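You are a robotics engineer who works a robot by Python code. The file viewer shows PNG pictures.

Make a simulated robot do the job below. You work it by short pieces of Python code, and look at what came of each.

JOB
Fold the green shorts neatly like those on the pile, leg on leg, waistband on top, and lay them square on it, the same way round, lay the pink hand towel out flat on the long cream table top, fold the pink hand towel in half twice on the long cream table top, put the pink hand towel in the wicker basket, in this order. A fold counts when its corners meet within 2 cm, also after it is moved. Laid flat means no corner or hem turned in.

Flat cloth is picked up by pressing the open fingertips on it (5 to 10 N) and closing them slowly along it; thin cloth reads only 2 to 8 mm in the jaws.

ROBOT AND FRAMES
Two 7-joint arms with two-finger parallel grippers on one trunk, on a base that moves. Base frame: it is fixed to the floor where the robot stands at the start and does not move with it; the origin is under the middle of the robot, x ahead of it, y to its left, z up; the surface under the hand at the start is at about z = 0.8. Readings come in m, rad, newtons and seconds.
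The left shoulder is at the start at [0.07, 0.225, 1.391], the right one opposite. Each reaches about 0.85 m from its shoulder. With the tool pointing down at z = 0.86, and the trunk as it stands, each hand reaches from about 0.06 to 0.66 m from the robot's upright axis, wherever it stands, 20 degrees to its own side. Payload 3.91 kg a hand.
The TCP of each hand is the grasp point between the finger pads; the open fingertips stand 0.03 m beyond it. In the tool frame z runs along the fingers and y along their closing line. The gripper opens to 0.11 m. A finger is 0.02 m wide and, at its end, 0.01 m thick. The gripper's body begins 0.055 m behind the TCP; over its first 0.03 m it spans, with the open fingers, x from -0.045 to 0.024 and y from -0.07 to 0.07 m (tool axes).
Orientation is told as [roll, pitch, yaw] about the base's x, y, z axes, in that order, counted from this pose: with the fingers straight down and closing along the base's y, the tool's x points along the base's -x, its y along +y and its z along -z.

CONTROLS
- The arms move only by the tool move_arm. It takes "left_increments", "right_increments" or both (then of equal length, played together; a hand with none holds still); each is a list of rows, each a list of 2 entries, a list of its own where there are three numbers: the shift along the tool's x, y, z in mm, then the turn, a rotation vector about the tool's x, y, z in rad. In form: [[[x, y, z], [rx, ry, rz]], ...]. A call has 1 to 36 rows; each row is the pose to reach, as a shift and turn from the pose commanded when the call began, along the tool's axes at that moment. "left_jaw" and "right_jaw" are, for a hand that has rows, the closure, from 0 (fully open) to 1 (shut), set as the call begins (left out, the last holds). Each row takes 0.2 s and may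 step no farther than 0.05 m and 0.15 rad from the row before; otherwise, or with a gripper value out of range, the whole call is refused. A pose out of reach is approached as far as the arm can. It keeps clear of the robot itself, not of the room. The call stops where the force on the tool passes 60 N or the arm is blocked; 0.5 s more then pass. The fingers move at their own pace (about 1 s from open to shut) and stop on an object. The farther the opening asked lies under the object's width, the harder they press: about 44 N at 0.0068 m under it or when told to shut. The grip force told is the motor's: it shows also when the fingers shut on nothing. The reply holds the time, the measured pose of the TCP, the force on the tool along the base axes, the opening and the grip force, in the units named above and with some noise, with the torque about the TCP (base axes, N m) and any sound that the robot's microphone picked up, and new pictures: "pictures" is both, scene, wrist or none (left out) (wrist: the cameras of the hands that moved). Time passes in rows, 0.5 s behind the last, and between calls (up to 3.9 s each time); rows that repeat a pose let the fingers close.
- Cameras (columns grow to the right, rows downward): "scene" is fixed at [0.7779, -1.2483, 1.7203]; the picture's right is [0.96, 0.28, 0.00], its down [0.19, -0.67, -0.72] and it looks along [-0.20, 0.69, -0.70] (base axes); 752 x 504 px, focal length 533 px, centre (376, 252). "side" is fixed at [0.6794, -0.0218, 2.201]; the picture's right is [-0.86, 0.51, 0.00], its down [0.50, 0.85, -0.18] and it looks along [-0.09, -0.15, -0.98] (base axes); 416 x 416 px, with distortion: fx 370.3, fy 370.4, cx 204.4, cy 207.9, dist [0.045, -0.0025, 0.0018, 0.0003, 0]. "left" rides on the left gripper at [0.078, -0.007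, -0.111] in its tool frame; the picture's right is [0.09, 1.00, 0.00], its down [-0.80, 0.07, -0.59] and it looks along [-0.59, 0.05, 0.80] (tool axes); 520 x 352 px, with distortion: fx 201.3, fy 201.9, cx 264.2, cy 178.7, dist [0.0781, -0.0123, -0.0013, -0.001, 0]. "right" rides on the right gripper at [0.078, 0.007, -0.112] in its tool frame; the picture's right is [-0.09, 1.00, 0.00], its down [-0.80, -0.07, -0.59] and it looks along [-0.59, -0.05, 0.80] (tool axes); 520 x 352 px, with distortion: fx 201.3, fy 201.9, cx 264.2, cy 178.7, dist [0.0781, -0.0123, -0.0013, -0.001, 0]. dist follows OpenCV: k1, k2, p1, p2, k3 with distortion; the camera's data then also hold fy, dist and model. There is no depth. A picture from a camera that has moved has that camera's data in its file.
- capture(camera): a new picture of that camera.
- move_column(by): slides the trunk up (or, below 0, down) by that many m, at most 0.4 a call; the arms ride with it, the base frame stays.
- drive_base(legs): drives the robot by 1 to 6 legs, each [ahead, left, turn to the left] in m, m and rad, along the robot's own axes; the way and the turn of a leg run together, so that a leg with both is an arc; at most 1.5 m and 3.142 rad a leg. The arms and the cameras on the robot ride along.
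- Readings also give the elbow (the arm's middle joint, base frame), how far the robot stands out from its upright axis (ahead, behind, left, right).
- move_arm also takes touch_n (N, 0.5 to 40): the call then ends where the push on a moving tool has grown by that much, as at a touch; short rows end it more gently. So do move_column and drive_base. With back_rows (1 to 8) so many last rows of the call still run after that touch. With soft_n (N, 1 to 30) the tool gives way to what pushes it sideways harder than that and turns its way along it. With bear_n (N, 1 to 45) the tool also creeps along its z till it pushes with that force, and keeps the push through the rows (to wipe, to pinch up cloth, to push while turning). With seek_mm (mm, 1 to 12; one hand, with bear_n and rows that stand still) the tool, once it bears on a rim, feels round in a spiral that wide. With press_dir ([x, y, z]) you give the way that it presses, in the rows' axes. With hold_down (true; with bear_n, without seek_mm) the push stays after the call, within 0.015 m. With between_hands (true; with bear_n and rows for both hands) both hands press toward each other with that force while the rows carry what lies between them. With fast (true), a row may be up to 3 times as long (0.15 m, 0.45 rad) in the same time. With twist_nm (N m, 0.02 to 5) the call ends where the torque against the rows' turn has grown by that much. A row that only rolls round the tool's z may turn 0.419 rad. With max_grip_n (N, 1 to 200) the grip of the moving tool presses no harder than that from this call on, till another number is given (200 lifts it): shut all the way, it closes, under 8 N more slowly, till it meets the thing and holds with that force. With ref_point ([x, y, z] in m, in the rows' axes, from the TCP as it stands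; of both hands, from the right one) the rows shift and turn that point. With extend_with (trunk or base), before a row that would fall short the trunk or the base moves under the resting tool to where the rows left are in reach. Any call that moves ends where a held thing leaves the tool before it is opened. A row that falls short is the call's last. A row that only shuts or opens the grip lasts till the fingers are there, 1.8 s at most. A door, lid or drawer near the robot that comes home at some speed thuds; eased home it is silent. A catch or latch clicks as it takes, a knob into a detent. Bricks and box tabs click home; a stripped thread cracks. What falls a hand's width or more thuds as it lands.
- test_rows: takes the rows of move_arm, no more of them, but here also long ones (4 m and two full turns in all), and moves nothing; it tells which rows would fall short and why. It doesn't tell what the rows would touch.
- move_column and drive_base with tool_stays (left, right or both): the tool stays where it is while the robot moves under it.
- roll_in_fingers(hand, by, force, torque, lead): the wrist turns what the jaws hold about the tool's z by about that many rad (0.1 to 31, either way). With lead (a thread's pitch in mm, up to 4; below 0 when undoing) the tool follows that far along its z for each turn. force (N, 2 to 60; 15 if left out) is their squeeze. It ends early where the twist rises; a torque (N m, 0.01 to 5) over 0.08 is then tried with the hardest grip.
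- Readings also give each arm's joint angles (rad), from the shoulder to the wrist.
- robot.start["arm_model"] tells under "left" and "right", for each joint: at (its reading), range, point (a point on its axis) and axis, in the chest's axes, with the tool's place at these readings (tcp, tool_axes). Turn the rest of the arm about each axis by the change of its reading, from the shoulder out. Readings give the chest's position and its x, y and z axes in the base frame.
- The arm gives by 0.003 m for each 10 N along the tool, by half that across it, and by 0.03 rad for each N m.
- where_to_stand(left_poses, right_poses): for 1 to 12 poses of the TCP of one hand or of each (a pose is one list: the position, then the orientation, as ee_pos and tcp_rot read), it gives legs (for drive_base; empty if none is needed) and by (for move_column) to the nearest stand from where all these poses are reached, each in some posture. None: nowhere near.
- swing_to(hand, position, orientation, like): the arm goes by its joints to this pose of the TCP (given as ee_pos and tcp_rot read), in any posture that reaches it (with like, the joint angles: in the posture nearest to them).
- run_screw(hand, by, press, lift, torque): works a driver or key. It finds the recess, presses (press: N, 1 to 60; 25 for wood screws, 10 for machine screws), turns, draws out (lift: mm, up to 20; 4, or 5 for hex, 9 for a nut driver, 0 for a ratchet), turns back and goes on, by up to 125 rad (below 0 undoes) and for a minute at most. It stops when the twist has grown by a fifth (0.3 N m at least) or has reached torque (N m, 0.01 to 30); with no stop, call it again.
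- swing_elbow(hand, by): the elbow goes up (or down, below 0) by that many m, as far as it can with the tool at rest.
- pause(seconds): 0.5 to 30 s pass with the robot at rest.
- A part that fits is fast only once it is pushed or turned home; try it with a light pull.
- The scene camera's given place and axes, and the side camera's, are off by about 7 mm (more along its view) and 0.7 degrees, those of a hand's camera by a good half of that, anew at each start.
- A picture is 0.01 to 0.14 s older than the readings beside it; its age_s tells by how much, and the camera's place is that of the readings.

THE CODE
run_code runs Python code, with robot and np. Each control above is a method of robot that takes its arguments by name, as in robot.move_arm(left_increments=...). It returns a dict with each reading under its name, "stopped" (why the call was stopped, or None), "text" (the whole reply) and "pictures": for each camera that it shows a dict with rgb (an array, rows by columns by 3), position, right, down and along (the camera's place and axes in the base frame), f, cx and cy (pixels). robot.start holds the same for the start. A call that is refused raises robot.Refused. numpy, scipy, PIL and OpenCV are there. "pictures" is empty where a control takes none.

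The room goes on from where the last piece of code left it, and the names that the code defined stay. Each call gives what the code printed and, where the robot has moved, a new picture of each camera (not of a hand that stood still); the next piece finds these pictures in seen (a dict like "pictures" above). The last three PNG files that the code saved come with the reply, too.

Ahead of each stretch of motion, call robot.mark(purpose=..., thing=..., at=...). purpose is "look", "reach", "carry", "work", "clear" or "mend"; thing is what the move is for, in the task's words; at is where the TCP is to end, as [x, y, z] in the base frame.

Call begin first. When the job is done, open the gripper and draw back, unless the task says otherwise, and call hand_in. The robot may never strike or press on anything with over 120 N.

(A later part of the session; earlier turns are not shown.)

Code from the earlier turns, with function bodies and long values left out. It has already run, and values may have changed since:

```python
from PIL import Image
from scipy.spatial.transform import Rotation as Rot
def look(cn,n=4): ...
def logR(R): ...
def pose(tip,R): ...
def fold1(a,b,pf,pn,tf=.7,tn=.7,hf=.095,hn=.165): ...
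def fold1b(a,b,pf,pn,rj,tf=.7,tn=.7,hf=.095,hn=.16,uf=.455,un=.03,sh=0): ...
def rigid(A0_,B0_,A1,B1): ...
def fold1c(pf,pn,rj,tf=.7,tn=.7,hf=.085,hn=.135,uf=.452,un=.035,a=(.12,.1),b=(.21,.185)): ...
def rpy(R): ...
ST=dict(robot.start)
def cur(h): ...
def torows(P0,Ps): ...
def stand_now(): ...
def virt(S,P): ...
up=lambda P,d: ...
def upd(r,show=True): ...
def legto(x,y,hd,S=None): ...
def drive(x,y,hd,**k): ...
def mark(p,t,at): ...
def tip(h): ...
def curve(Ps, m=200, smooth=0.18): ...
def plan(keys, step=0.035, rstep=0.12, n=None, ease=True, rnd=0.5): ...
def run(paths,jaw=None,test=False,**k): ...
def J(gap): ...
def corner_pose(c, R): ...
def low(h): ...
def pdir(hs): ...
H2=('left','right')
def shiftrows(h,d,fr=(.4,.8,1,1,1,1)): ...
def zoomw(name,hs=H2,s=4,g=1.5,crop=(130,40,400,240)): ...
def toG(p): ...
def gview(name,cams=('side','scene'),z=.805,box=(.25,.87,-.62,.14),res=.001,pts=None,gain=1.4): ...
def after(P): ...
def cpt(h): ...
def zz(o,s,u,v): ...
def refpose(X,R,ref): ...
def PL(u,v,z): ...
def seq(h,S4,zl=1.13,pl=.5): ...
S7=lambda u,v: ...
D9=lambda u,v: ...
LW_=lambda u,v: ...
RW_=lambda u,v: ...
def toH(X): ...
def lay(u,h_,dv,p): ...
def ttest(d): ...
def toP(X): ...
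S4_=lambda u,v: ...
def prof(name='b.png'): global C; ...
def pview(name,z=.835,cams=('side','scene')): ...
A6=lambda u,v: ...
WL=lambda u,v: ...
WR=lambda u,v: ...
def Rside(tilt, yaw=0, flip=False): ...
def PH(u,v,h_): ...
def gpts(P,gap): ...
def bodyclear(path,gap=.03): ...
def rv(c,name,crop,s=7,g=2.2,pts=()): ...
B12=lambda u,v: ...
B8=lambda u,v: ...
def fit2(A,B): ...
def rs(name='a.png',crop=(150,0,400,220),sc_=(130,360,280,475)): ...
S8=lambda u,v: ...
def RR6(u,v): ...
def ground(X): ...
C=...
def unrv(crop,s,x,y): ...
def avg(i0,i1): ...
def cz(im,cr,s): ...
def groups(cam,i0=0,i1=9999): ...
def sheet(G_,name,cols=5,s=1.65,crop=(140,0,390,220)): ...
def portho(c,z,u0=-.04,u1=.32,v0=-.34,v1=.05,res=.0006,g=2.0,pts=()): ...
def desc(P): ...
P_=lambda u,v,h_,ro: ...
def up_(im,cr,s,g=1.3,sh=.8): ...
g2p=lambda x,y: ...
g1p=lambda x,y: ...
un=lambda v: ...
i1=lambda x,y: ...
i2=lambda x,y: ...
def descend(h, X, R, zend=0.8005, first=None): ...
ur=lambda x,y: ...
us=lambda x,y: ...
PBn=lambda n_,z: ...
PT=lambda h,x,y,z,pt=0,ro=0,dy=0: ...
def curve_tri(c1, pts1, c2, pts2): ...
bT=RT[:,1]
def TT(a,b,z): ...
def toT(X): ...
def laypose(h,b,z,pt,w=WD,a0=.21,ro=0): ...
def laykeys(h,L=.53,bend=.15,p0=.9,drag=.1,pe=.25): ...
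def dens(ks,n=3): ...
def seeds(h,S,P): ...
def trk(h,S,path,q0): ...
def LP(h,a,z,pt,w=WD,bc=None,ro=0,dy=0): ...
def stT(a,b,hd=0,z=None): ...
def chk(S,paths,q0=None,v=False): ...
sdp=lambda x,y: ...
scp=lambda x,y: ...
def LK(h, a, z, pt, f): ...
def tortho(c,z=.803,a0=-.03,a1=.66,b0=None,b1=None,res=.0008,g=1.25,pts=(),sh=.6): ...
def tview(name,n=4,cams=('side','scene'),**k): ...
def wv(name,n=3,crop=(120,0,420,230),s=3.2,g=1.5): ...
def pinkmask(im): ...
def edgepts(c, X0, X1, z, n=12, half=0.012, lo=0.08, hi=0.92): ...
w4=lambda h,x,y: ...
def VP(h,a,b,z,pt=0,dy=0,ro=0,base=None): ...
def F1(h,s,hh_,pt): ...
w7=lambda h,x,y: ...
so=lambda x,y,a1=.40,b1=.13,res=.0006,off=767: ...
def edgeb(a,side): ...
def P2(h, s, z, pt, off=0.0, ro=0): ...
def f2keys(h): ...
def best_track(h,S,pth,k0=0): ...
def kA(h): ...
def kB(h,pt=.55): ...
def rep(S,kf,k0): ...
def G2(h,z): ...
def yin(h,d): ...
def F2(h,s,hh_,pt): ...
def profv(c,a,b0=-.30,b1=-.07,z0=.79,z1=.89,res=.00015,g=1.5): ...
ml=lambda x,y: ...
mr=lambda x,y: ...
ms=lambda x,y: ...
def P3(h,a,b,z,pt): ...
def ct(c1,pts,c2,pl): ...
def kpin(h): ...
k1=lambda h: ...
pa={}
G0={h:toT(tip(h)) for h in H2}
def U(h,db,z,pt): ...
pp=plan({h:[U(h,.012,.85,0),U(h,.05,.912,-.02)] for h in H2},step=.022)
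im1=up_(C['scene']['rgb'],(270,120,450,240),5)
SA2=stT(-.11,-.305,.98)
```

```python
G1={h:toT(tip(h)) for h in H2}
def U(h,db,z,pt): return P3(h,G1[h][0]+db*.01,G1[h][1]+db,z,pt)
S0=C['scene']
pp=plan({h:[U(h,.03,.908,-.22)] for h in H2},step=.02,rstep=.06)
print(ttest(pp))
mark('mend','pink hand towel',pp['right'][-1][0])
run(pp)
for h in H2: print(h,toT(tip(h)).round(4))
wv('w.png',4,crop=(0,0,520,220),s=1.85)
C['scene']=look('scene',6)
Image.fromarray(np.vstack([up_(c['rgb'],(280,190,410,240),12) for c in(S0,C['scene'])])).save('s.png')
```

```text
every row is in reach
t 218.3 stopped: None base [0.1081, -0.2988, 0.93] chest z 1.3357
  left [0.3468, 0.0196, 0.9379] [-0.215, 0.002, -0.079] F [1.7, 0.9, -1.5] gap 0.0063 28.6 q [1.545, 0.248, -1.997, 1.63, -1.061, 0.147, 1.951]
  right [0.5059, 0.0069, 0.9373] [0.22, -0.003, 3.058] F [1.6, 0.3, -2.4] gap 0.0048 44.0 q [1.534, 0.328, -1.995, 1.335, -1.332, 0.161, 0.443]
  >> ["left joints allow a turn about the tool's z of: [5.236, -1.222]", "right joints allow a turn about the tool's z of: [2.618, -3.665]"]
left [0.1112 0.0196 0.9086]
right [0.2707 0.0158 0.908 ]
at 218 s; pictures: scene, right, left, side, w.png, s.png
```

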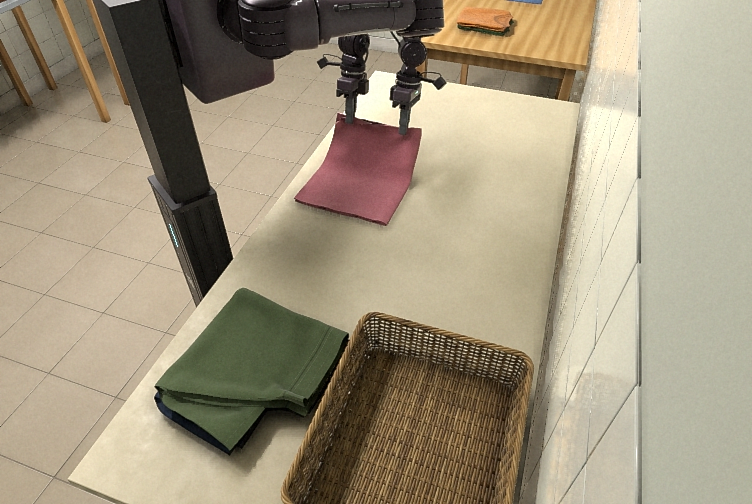

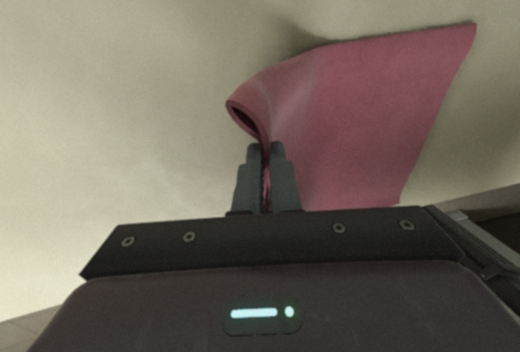

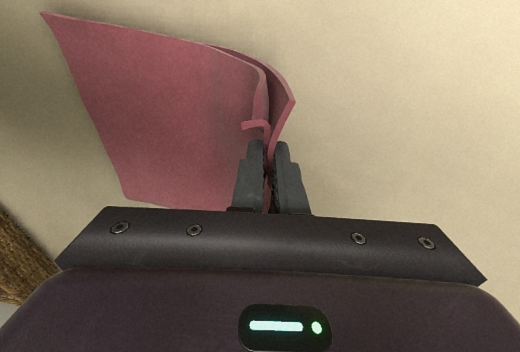

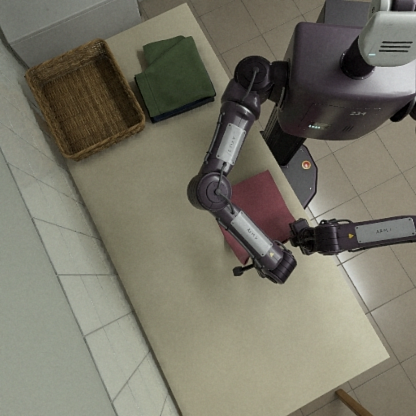

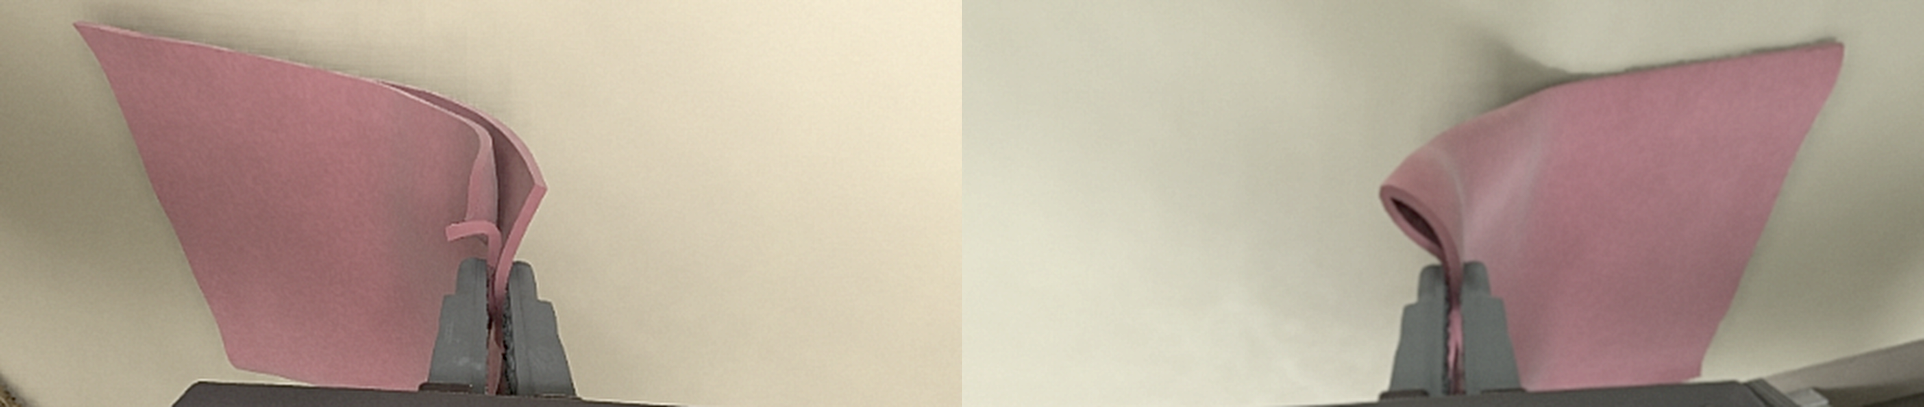

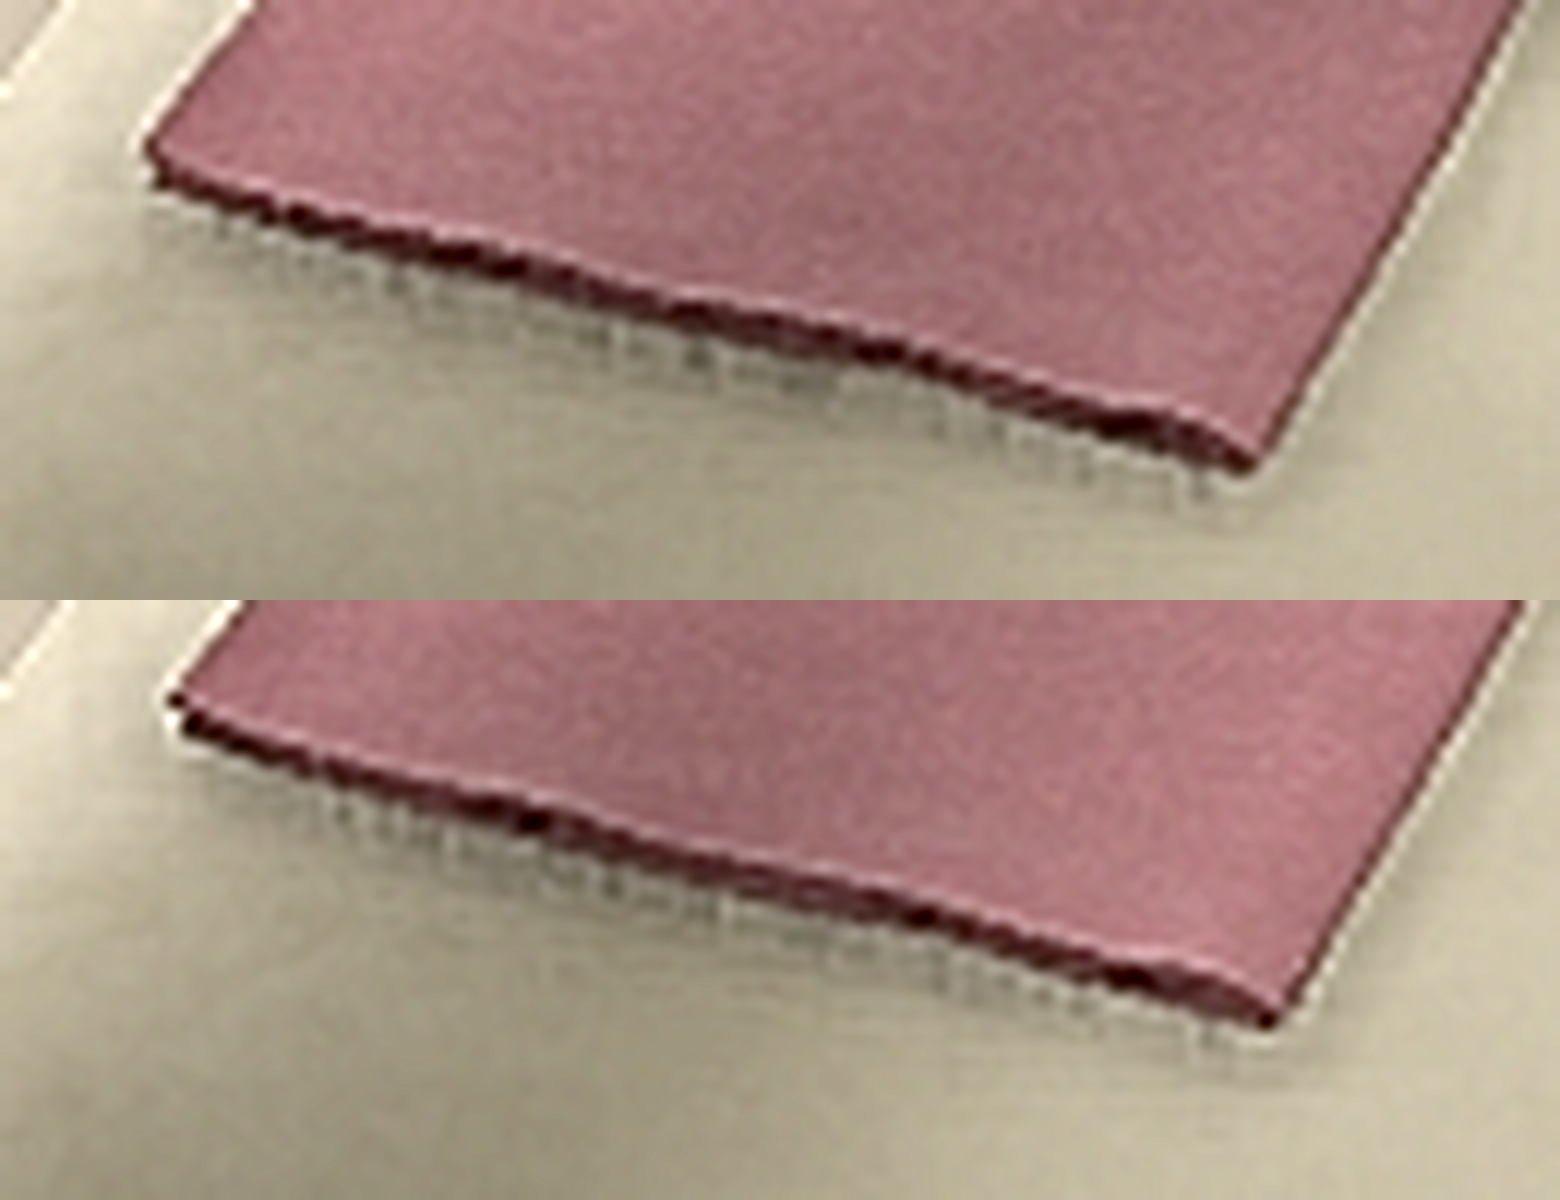

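```python
S=stand_now();print(S)
def U(h,b,z,pt): return P3(h,G1[h][0]+b*.01,b+(G1[h][1]-G1['left'][1]),z,pt)
for dz in(0,.05,.1):
  S2=(*S[:3],S[3]+dz)
  for b0,pt in((-.06,0),(-.1,0),(-.14,0),(-.1,.25),(-.14,.25)):
    pa={h:dens([U(h,.02,.908+dz,-.22),U(h,(b0+.02)/2,1.02,pt/2),U(h,b0,1.09,pt),U(h,b0+.09,.96,pt/2-.05),U(h,.09,.83,-.15)],4) for h in H2}
    print(dz,b0,pt,chk(S2,pa))
```

```text
(0.1081, -0.2988, 0.93, 1.3357)
0 -0.06 0 ({'left': 0.0, 'right': 0.0}, array([0.05 , 0.075]), {'left': 0.27, 'right': 0.16})
0 -0.1 0 ({'left': 0.0, 'right': 0.0}, array([0.05 , 0.043]), {'left': 0.27, 'right': 0.12})
0 -0.14 0 ({'left': 0.0, 'right': 0.0}, array([0.05 , 0.011]), {'left': 0.27, 'right': 0.06})
0 -0.1 0.25 ({'left': 0.0, 'right': 0.0}, array([ 0.05 , -0.014]), {'left': 0.18, 'right': 0.12})
0 -0.14 0.25 ({'left': 0.0, 'right': 0.006}, array([ 0.05 , -0.046]), {'left': 0.09, 'right': 0.04})
0.05 -0.06 0 ({'left': 0.0, 'right': 0.0}, array([0.041, 0.079]), {'left': 0.26, 'right': 0.18})
0.05 -0.1 0 ({'left': 0.0, 'right': 0.0}, array([0.041, 0.046]), {'left': 0.26, 'right': 0.15})
0.05 -0.14 0 ({'left': 0.0, 'right': 0.0}, array([0.041, 0.012]), {'left': 0.25, 'right': 0.1})
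0.05 -0.1 0.25 ({'left': 0.0, 'right': 0.0}, array([ 0.041, -0.006]), {'left': 0.14, 'right': 0.16})
0.05 -0.14 0.25 ({'left': 0.0, 'right': 0.0}, array([ 0.041, -0.035]), {'left': 0.04, 'right': 0.05})
0.1 -0.06 0 ({'left': 0.0, 'right': 0.016}, array([0.03 , 0.076]), {'left': 0.25, 'right': 0.04})
0.1 -0.1 0 ({'left': 0.0, 'right': 0.016}, array([0.039, 0.057]), {'left': 0.25, 'right': 0.04})
0.1 -0.14 0 ({'left': 0.0, 'right': 0.017}, array([0.039, 0.023]), {'left': 0.24, 'right': 0.04})
0.1 -0.1 0.25 ({'left': 0.0, 'right': 0.016}, array([0.039, 0.004]), {'left': 0.11, 'right': 0.04})
0.1 -0.14 0.25 ({'left': 0.002, 'right': 0.017}, array([ 0.04 , -0.019]), {'left': 0.04, 'right': 0.04})
at 218 s; pictures: none, as the robot has not moved
```

```python
pp=plan({h:[U(h,-.045,1.0,-.1),U(h,-.09,1.085,-.02)] for h in H2},step=.03,rstep=.08)
t=ttest(pp);print(t)
if t.startswith('every'):
    mark('mend','pink hand towel',pp['right'][-1][0])
    run(pp)
    for h in H2: print(h,toT(tip(h)).round(4))
    wv('w.png',4,crop=(140,20,400,220),s=3.6)
    C['scene']=look('scene',6)
    Image.fromarray(up_(C['scene']['rgb'],(280,60,450,230),7)).save('s.png')
```

```text
every row is in reach
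t 220.9 stopped: None base [0.1081, -0.2988, 0.93] chest z 1.3365
  left [0.3391, -0.0948, 1.1153] [-0.03, 0.002, -0.084] F [1.6, 0.6, -1.1] gap 0.0063 28.2 q [2.014, 0.045, -1.758, 2.018, -1.201, 0.342, 2.56]
  right [0.4985, -0.1102, 1.1151] [0.024, 0.002, 3.06] F [1.9, 1.1, -2.6] gap 0.0048 43.9 q [2.21, 0.836, -2.143, 2.208, -1.286, 0.298, 0.723]
  >> ["left joints allow a turn about the tool's z of: [5.585, -0.524]", "right joints allow a turn about the tool's z of: [2.269, -3.665]"]
left [ 0.1101 -0.0896  1.0853]
right [ 0.2703 -0.0957  1.0851]
at 221 s; pictures: scene, right, left, side, w.png, s.png
```

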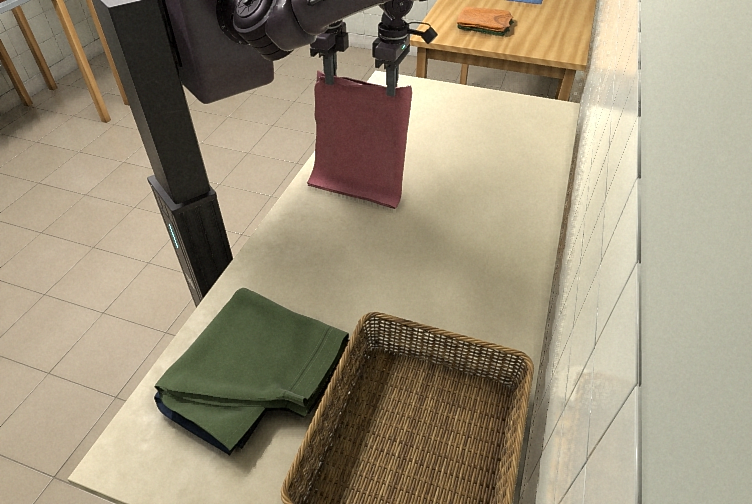

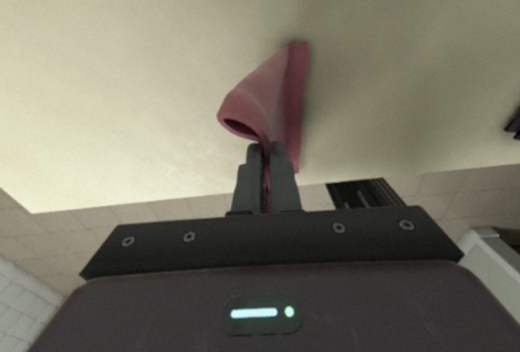

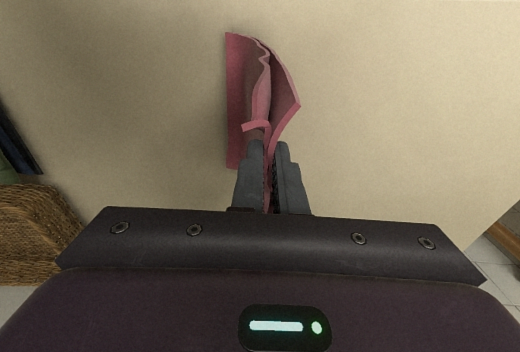

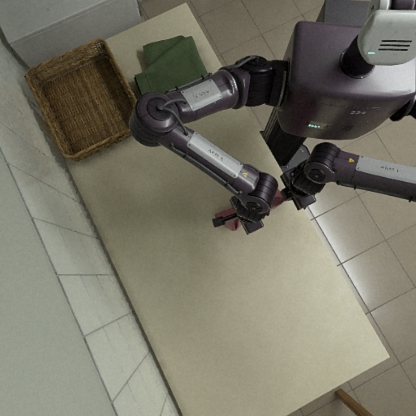

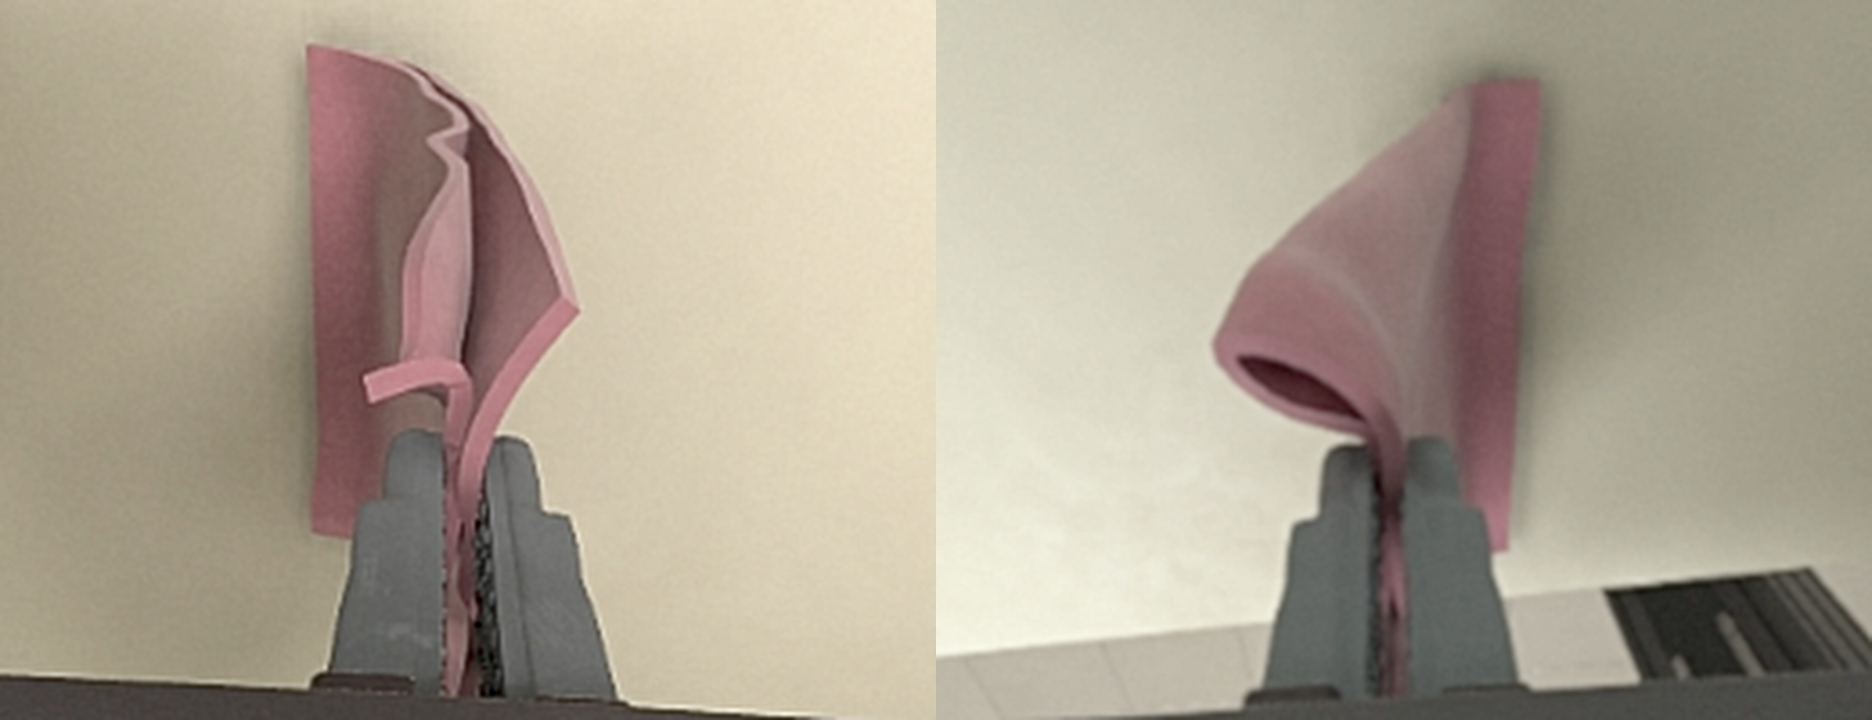

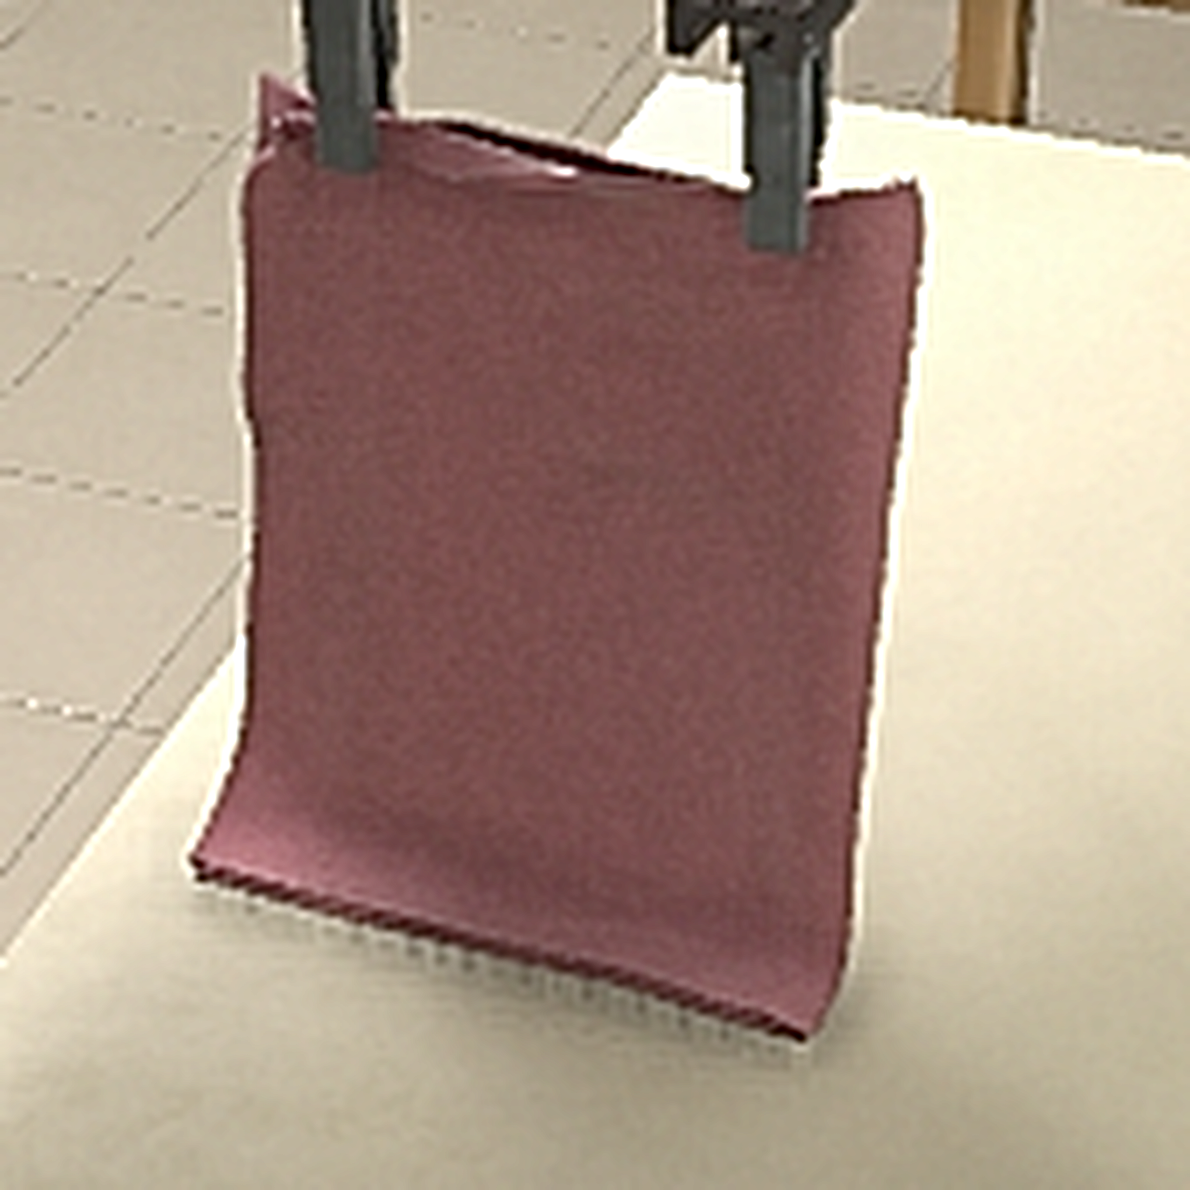

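```python
pp=plan({h:[U(h,-.05,1.125,-.02),U(h,.02,1.135,-.02)] for h in H2},step=.02,rstep=.08)
t=ttest(pp);print(t,chk(stand_now(),pp))
if t.startswith('every'):
    mark('mend','pink hand towel',pp['right'][-1][0])
    run(pp)
    for h in H2: print(h,toT(tip(h)).round(4))
    wv('w.png',4,crop=(140,20,400,220),s=3.6)
    C['scene']=look('scene',8)
    Image.fromarray(up_(C['scene']['rgb'],(300,30,450,200),7)).save('s.png')
    Image.fromarray(up_(C['scene']['rgb'],(310,145,430,195),15)).save('s2.png')
```

```text
every row is in reach ({'left': 0.0, 'right': 0.0}, array([0.046, 0.061]), {'left': 0.29, 'right': 0.15})
t 223.7 stopped: None base [0.1081, -0.2988, 0.93] chest z 1.3358
  left [0.3459, 0.0147, 1.1656] [-0.014, -0.007, -0.084] F [0.9, -0.5, -1.8] gap 0.0063 28.7 q [2.171, 0.246, -1.874, 1.922, -1.211, 0.499, 2.244]
  right [0.5048, 0.0013, 1.1661] [0.017, -0.002, 3.06] F [0.4, -0.3, -1.6] gap 0.0048 44.3 q [2.229, 0.501, -2.119, 1.801, -1.258, 0.515, 0.653]
  >> ["left joints allow a turn about the tool's z of: [5.76, -0.698]", "right joints allow a turn about the tool's z of: [2.269, -3.84]"]
left [0.111  0.0206 1.1356]
right [0.2701 0.0162 1.1361]
at 226 s; pictures: scene, right, left, side, w.png, s.png, s2.png
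```

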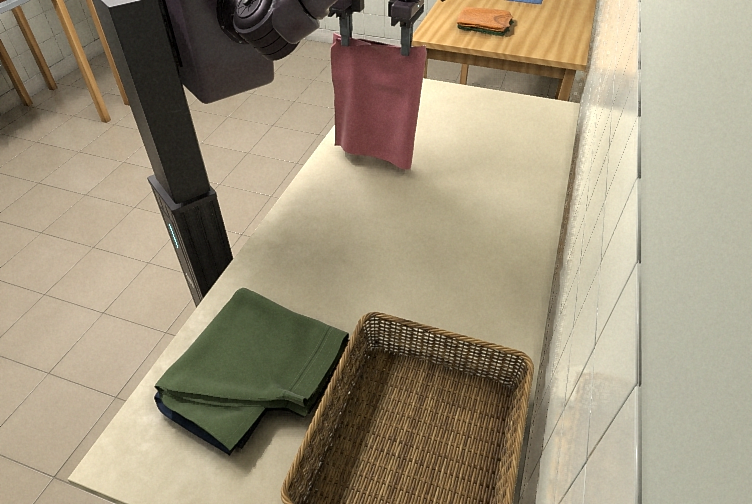

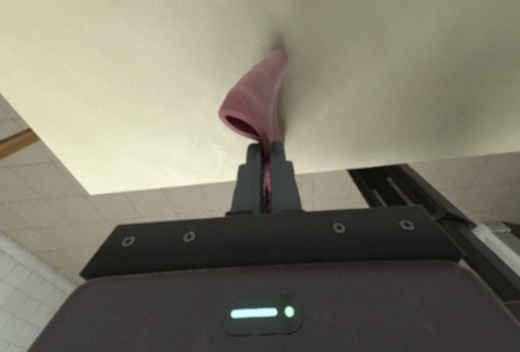

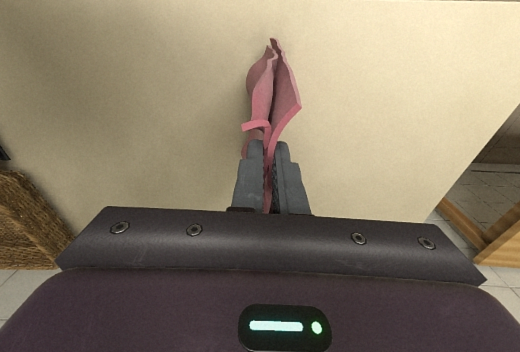

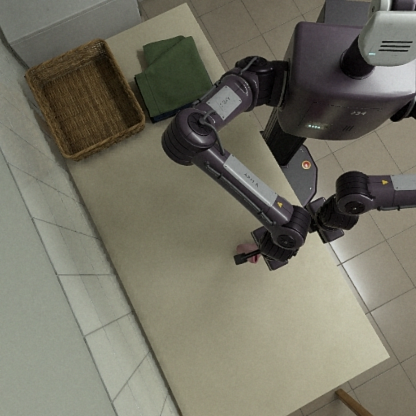

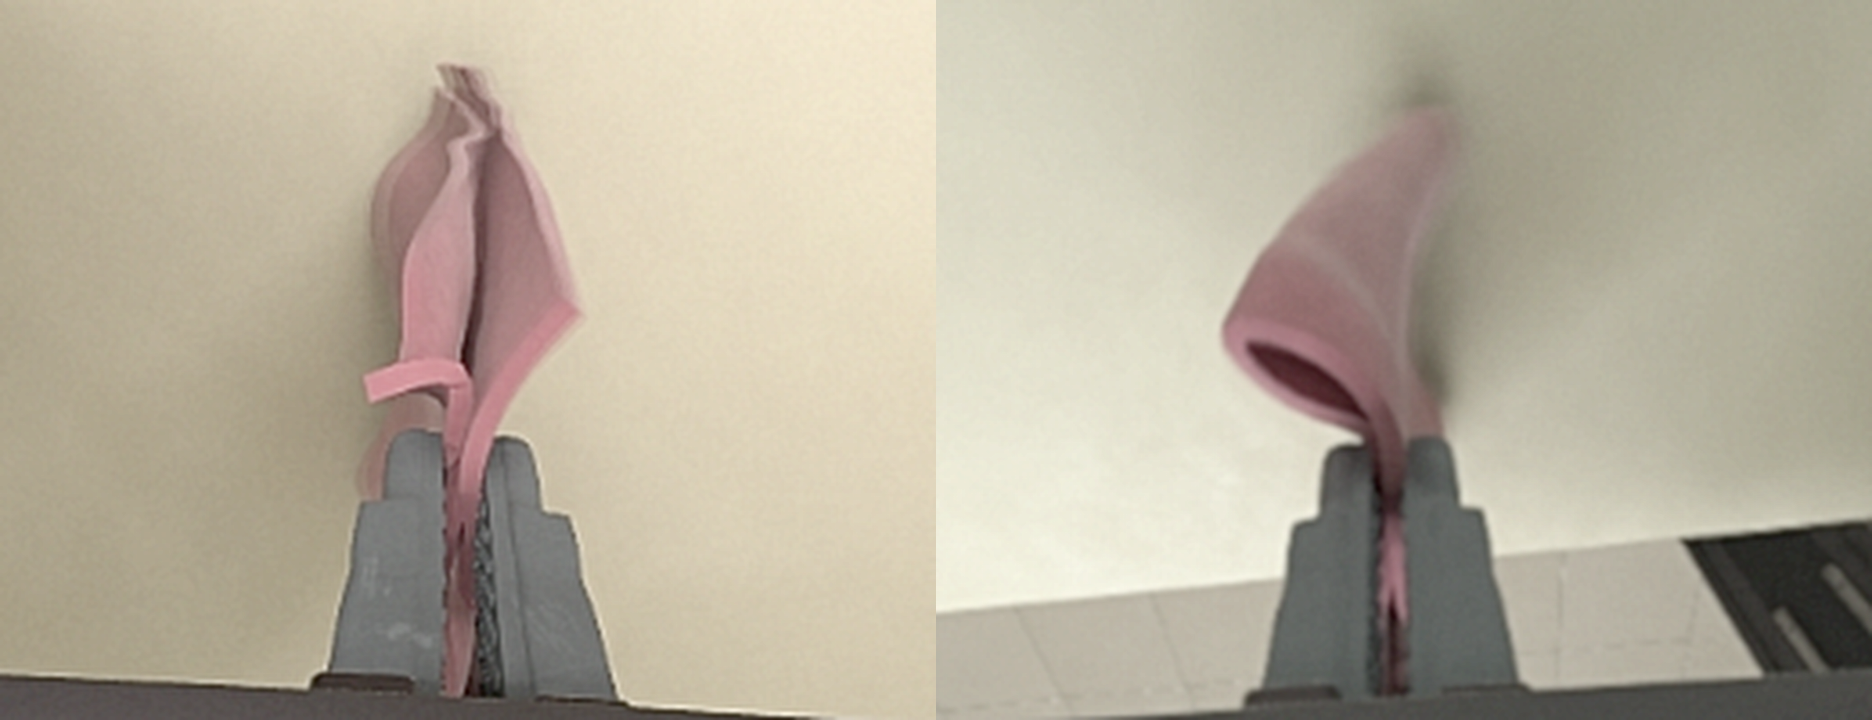

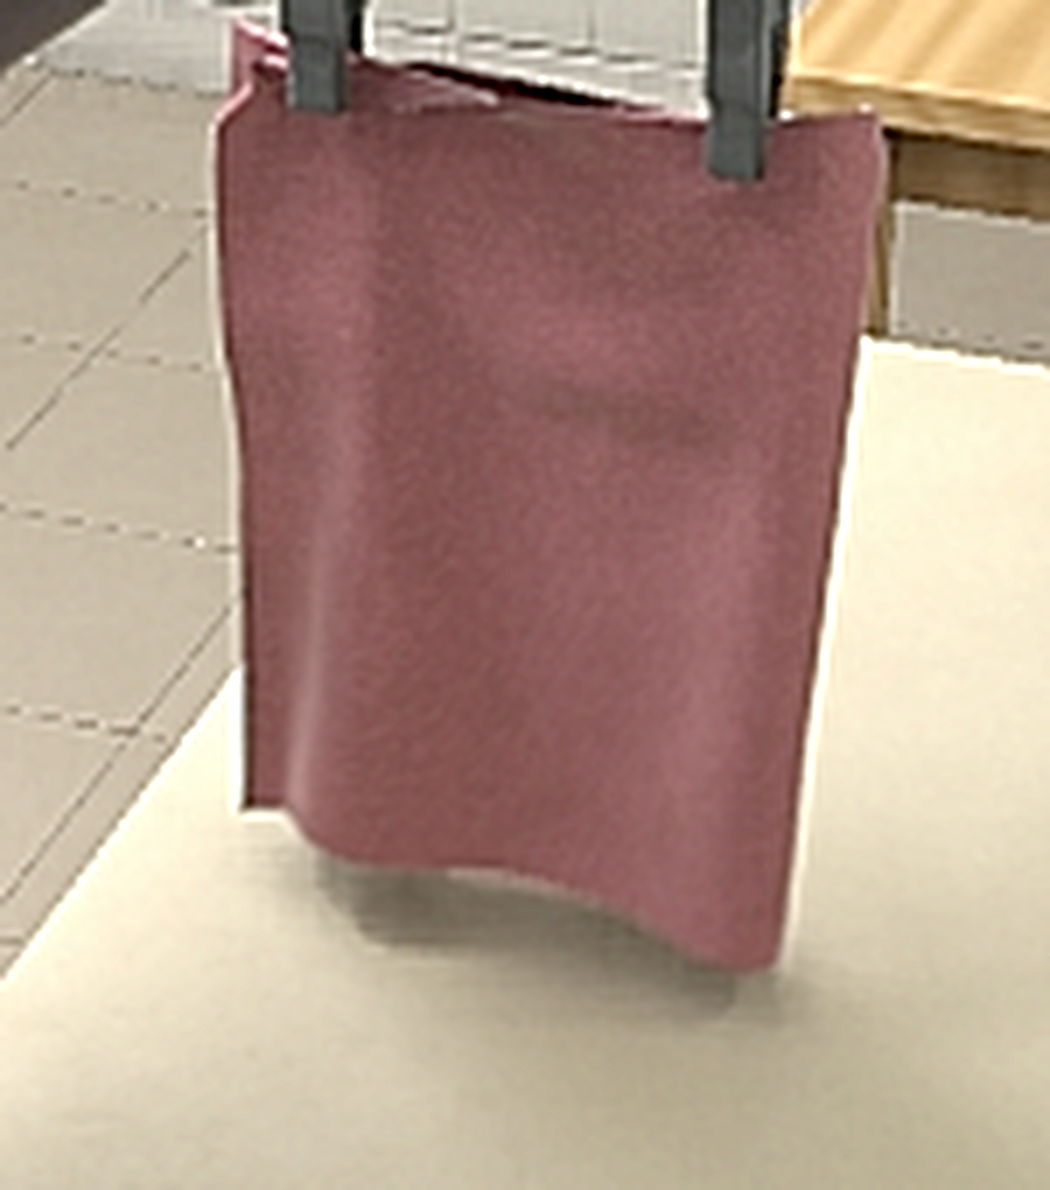

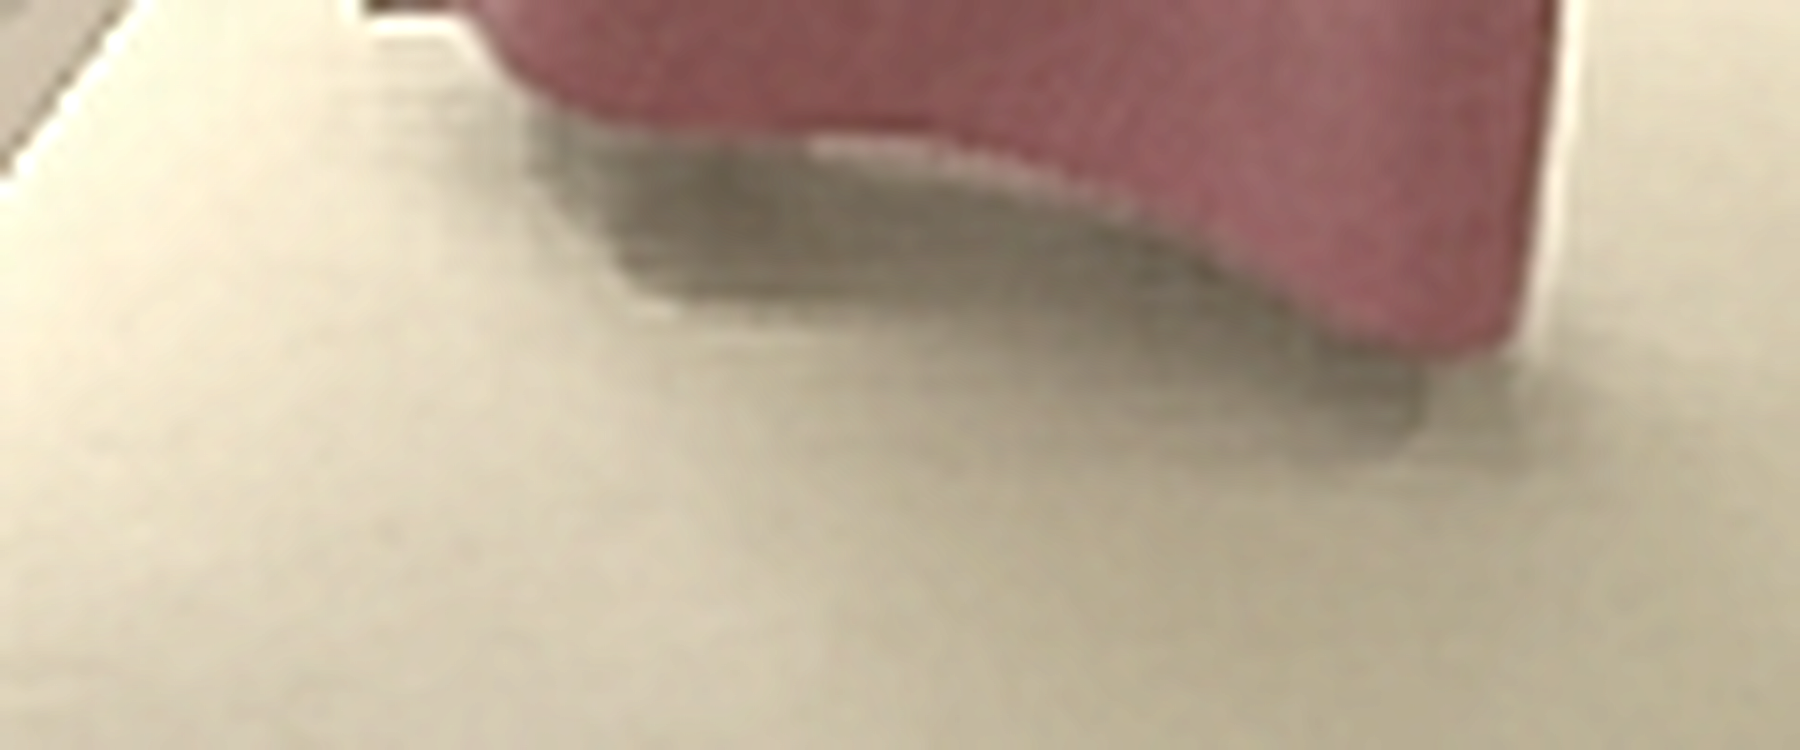

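```python
C['left']=look('left',3);C['scene']=look('scene',4);C['side']=look('side',3)
a=up_(C['left']['rgb'],(235,25,305,105),11,1.3,.6);b=up_(C['scene']['rgb'],(325,120,375,168),18.33,1.6,.8)
Image.fromarray(np.hstack([a,b[:a.shape[0]] if b.shape[0]>=a.shape[0] else np.pad(b,((0,a.shape[0]-b.shape[0]),(0,0),(0,0)))])).save('s.png')
```

```text
at 228 s; pictures: s.png
```

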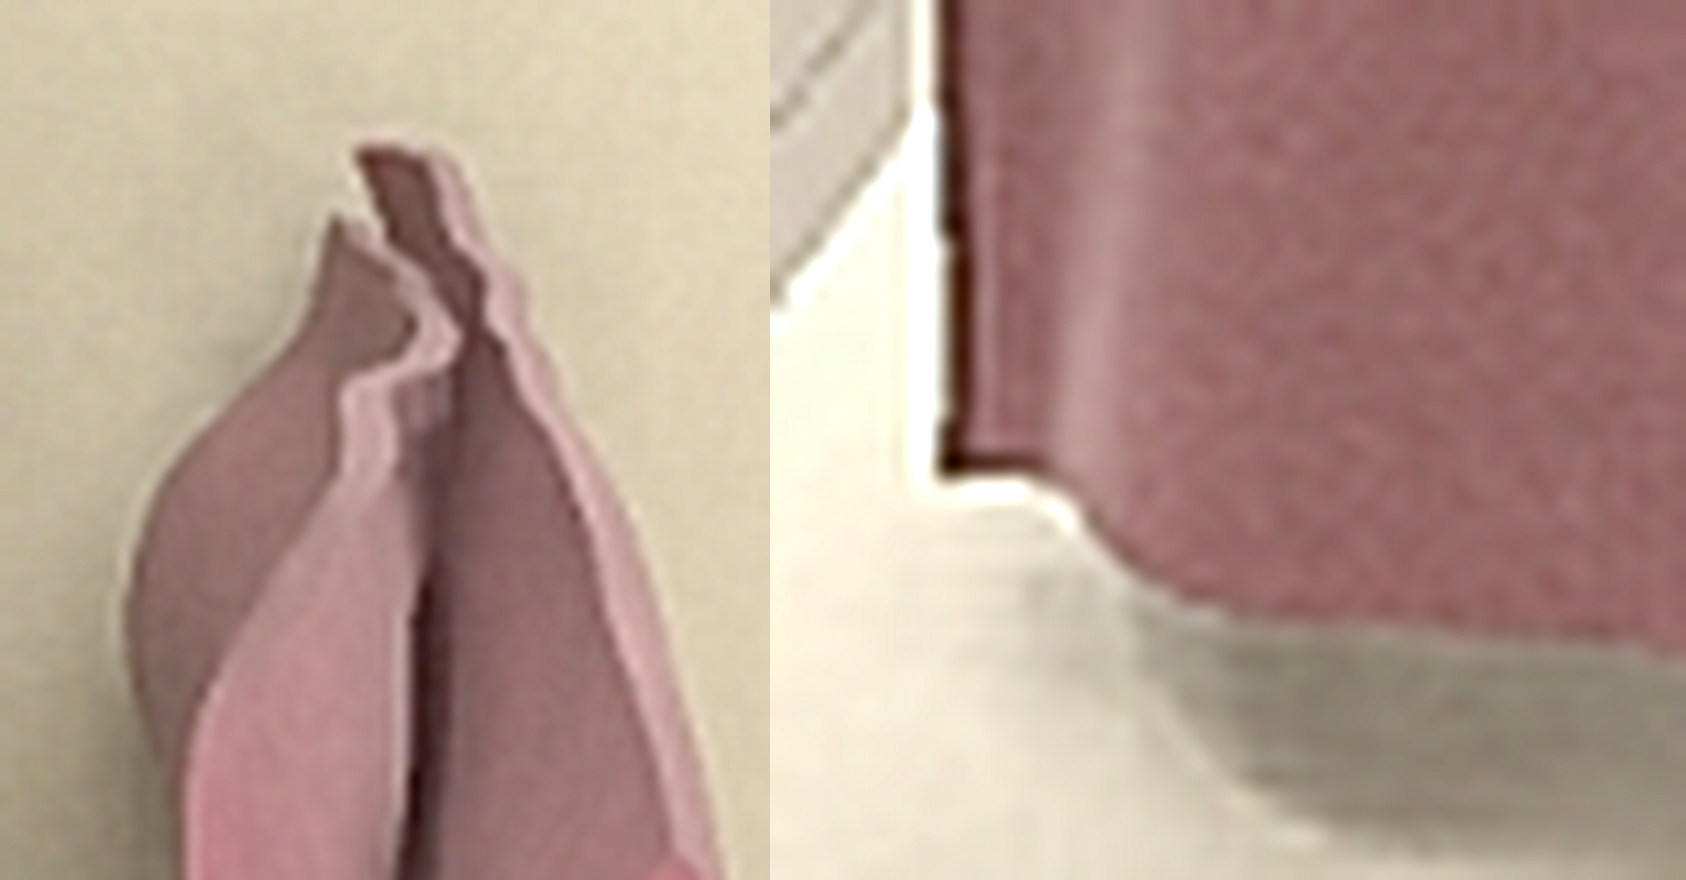

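```python
S=stand_now()
for b0 in(.18,.24,.30):
  for pt in(.9,1.1,1.3):
    pa={h:dens([cur(h),U(h,(b0+.02)/2+.02,1.15,pt/2),U(h,b0,1.14,pt),U(h,b0-.04,1.085,pt),U(h,b0-.10,1.04,pt*.92),U(h,b0*.35-.02,.995,pt*.45),U(h,-.04,.95,0)],4) for h in H2}
    print(b0,pt,chk(S,pa))
```

```text
0.18 0.9 ({'left': 0.005, 'right': 0.0}, array([0.048, 0.044]), {'left': 0.04, 'right': 0.21})
0.18 1.1 ({'left': 0.043, 'right': 0.0}, array([0.048, 0.04 ]), {'left': 0.04, 'right': 0.19})
0.18 1.3 ({'left': 0.082, 'right': 0.0}, array([0.048, 0.038]), {'left': 0.04, 'right': 0.17})
0.24 0.9 ({'left': 0.0, 'right': 0.0}, array([0.048, 0.099]), {'left': 0.05, 'right': 0.21})
0.24 1.1 ({'left': 0.015, 'right': 0.0}, array([0.048, 0.072]), {'left': 0.04, 'right': 0.19})
0.24 1.3 ({'left': 0.053, 'right': 0.0}, array([0.048, 0.062]), {'left': 0.04, 'right': 0.17})
0.3 0.9 ({'left': 0.0, 'right': 0.0}, array([0.048, 0.108]), {'left': 0.07, 'right': 0.21})
0.3 1.1 ({'left': 0.0, 'right': 0.0}, array([0.048, 0.108]), {'left': 0.04, 'right': 0.19})
0.3 1.3 ({'left': 0.024, 'right': 0.0}, array([0.046, 0.095]), {'left': 0.04, 'right': 0.17})
at 228 s; pictures: none, as the robot has not moved
```

```python
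print([np.round(j['range'],2) for j in robot.start['arm_model']['left']['joints']] if 'joints' in robot.start['arm_model']['left'] else robot.start['arm_model']['left'])
def fl(h,b0,pt): return [cur(h),U(h,b0*.55,1.15,pt*.4),U(h,b0,1.14,pt),U(h,b0-.035,1.085,pt),U(h,b0-.08,1.045,pt*.85),U(h,b0*.4,1.0,pt*.35),U(h,-.04,.95,0)]
for b0 in(.30,.34,.38):
  for pt in(1.1,1.25,1.4):
    pa={h:dens(fl(h,b0,pt),3) for h in H2}
    print(b0,pt,chk(S,pa))
chk(S,{h:dens(fl(h,.34,1.25),3) for h in H2},v=True)
```

```text
{'at': [0.45396, -0.17767, 0.05393, 1.37986, -0.62849, -1.88635, 0.63408], 'range': [[-1.15192, 2.96706], [-0.40143, 2.56563], [-2.56563, 2.56563], [0.03491, 2.51327], [-1.46608, 1.46608], [-2.00713, 2.00713], [-3.00197, 3.00197]], 'point': [[0.0642, 0.1562, 0.0003], [0.0642, 0.2262, 0.0003], [0.1034, 0.2102, -0.0792], [0.2128, 0.174, -0.2559], [0.4933, 0.1756, -0.2014], [0.5506, 0.1334, -0.1777], [0.5509, 0.1334, -0.2327]], 'axis': [[0.0, -1.0, 0.0009], [0.8969, 0.0004, 0.4422], [-0.4353, 0.1776, 0.8826], [-0.0298, -0.9827, 0.183], [-0.2567, 0.1845, 0.9487], [-0.5921, -0.8059, -0.0035], [-0.0069, 0.0008, 1.0]], 'slides': [False, False, False, False, False, False, False], 'tcp': [0.5519, 0.1333, -0.3677], 'tool_axes': [[-1.0, -0.0004, -0.0069], [-0.0004, 1.0, -0.0008], [0.0069, -0.0008, -1.0]]}
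0.3 1.1 ({'left': 0.0, 'right': 0.0}, array([0.048, 0.108]), {'left': 0.04, 'right': 0.2})
0.3 1.25 ({'left': 0.008, 'right': 0.0}, array([0.048, 0.108]), {'left': 0.04, 'right': 0.19})
0.3 1.4 ({'left': 0.042, 'right': 0.0}, array([0.042, 0.105]), {'left': 0.04, 'right': 0.18})
0.34 1.1 ({'left': 0.0, 'right': 0.0}, array([0.048, 0.108]), {'left': 0.04, 'right': 0.2})
0.34 1.25 ({'left': 0.0, 'right': 0.0}, array([0.046, 0.108]), {'left': 0.04, 'right': 0.19})
0.34 1.4 ({'left': 0.027, 'right': 0.0}, array([0.047, 0.108]), {'left': 0.04, 'right': 0.18})
0.38 1.1 ({'left': 0.0, 'right': 0.0}, array([0.048, 0.108]), {'left': 0.04, 'right': 0.2})
0.38 1.25 ({'left': 0.0, 'right': 0.0}, array([0.048, 0.108]), {'left': 0.04, 'right': 0.19})
0.38 1.4 ({'left': 0.007, 'right': 0.0}, array([0.042, 0.108]), {'left': 0.04, 'right': 0.17})
{'left': array([[ 2.18,  0.22, -1.91,  1.87, -1.18,  0.52,  2.21],
       [ 2.25,  0.15, -2.13,  1.74, -1.28,  0.15,  2.03],
       [ 1.95,  0.  , -2.36,  1.5 , -1.43, -0.68,  2.16],
       [ 1.89, -0.18, -2.5 ,  1.5 , -1.43, -0.59,  2.38],
       [ 1.85, -0.12, -2.37,  1.56, -1.43, -0.55,  2.34],
       [ 1.84,  0.1 , -2.09,  1.72, -1.29, -0.17,  2.15],
       [ 1.64,  0.07, -1.95,  1.8 , -1.19, -0.01,  2.28]]), 'right': array([[ 2.21,  0.49, -2.13,  1.75, -1.26,  0.52,  0.62],
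       [ 1.93,  0.49, -1.85,  1.55, -1.03,  0.07,  0.55],
       [ 1.38,  0.47, -1.64,  1.35, -0.11, -0.34, -0.02],
       [ 1.15,  0.55, -1.5 ,  1.44, -0.03, -0.36, -0.24],
       [ 1.07,  0.62, -1.37,  1.54, -0.28, -0.44, -0.23],
       [ 1.25,  0.62, -1.36,  1.6 , -1.16, -0.4 ,  0.25],
       [ 1.56,  0.74, -1.87,  1.85, -1.28, -0.09,  0.54]])}
at 228 s; pictures: none, as the robot has not moved
```

```python
def td(h): return [U(h,.38,1.10,1.25),U(h,.345,1.08,1.23),U(h,.31,1.05,1.17),U(h,.29,1.035,1.1)]
pp=plan({h:[U(h,.22,1.15,.5),U(h,.395,1.13,1.25)] for h in H2},step=.03,rstep=.09)
t=ttest(pp);print(t,len(pp['left']),chk(S,{h:pp[h]+dens(td(h),2) for h in H2}))
t2=ttest({h:pp[h]+td(h) for h in H2});print(t2)
if t.startswith('every') and t2.startswith('every'):
    mark('mend','pink hand towel',pp['right'][-1][0])
    run(pp)
    for h in H2: print(h,toT(tip(h)).round(4))
```

```text
every row is in reach 17 ({'left': 0.0, 'right': 0.0}, array([0.049, 0.128]), {'left': 0.08, 'right': 0.22})
every row is in reach
t 232.2 stopped: None base [0.1081, -0.2988, 0.93] chest z 1.3353
  left [0.3679, 0.3591, 1.1392] [1.25, 0.0, -0.08] F [0.2, -3.0, 1.4] gap 0.0062 28.0 q [1.927, 0.087, -2.388, 1.424, -1.293, -0.724, 2.009]
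  right [0.5278, 0.3459, 1.1392] [-1.251, 0.004, 3.061] F [1.9, 1.2, -0.1] gap 0.0048 43.8 q [1.639, 0.209, -2.11, 1.108, 0.028, -0.255, 0.398]
  >> ["left joints allow a turn about the tool's z of: [5.061, -4.887]", "right joints allow a turn about the tool's z of: [4.538, -3.84]"]
left [0.1138 0.3946 1.1297]
right [0.2742 0.3905 1.1298]
at 232 s; pictures: scene, right, left, side
```

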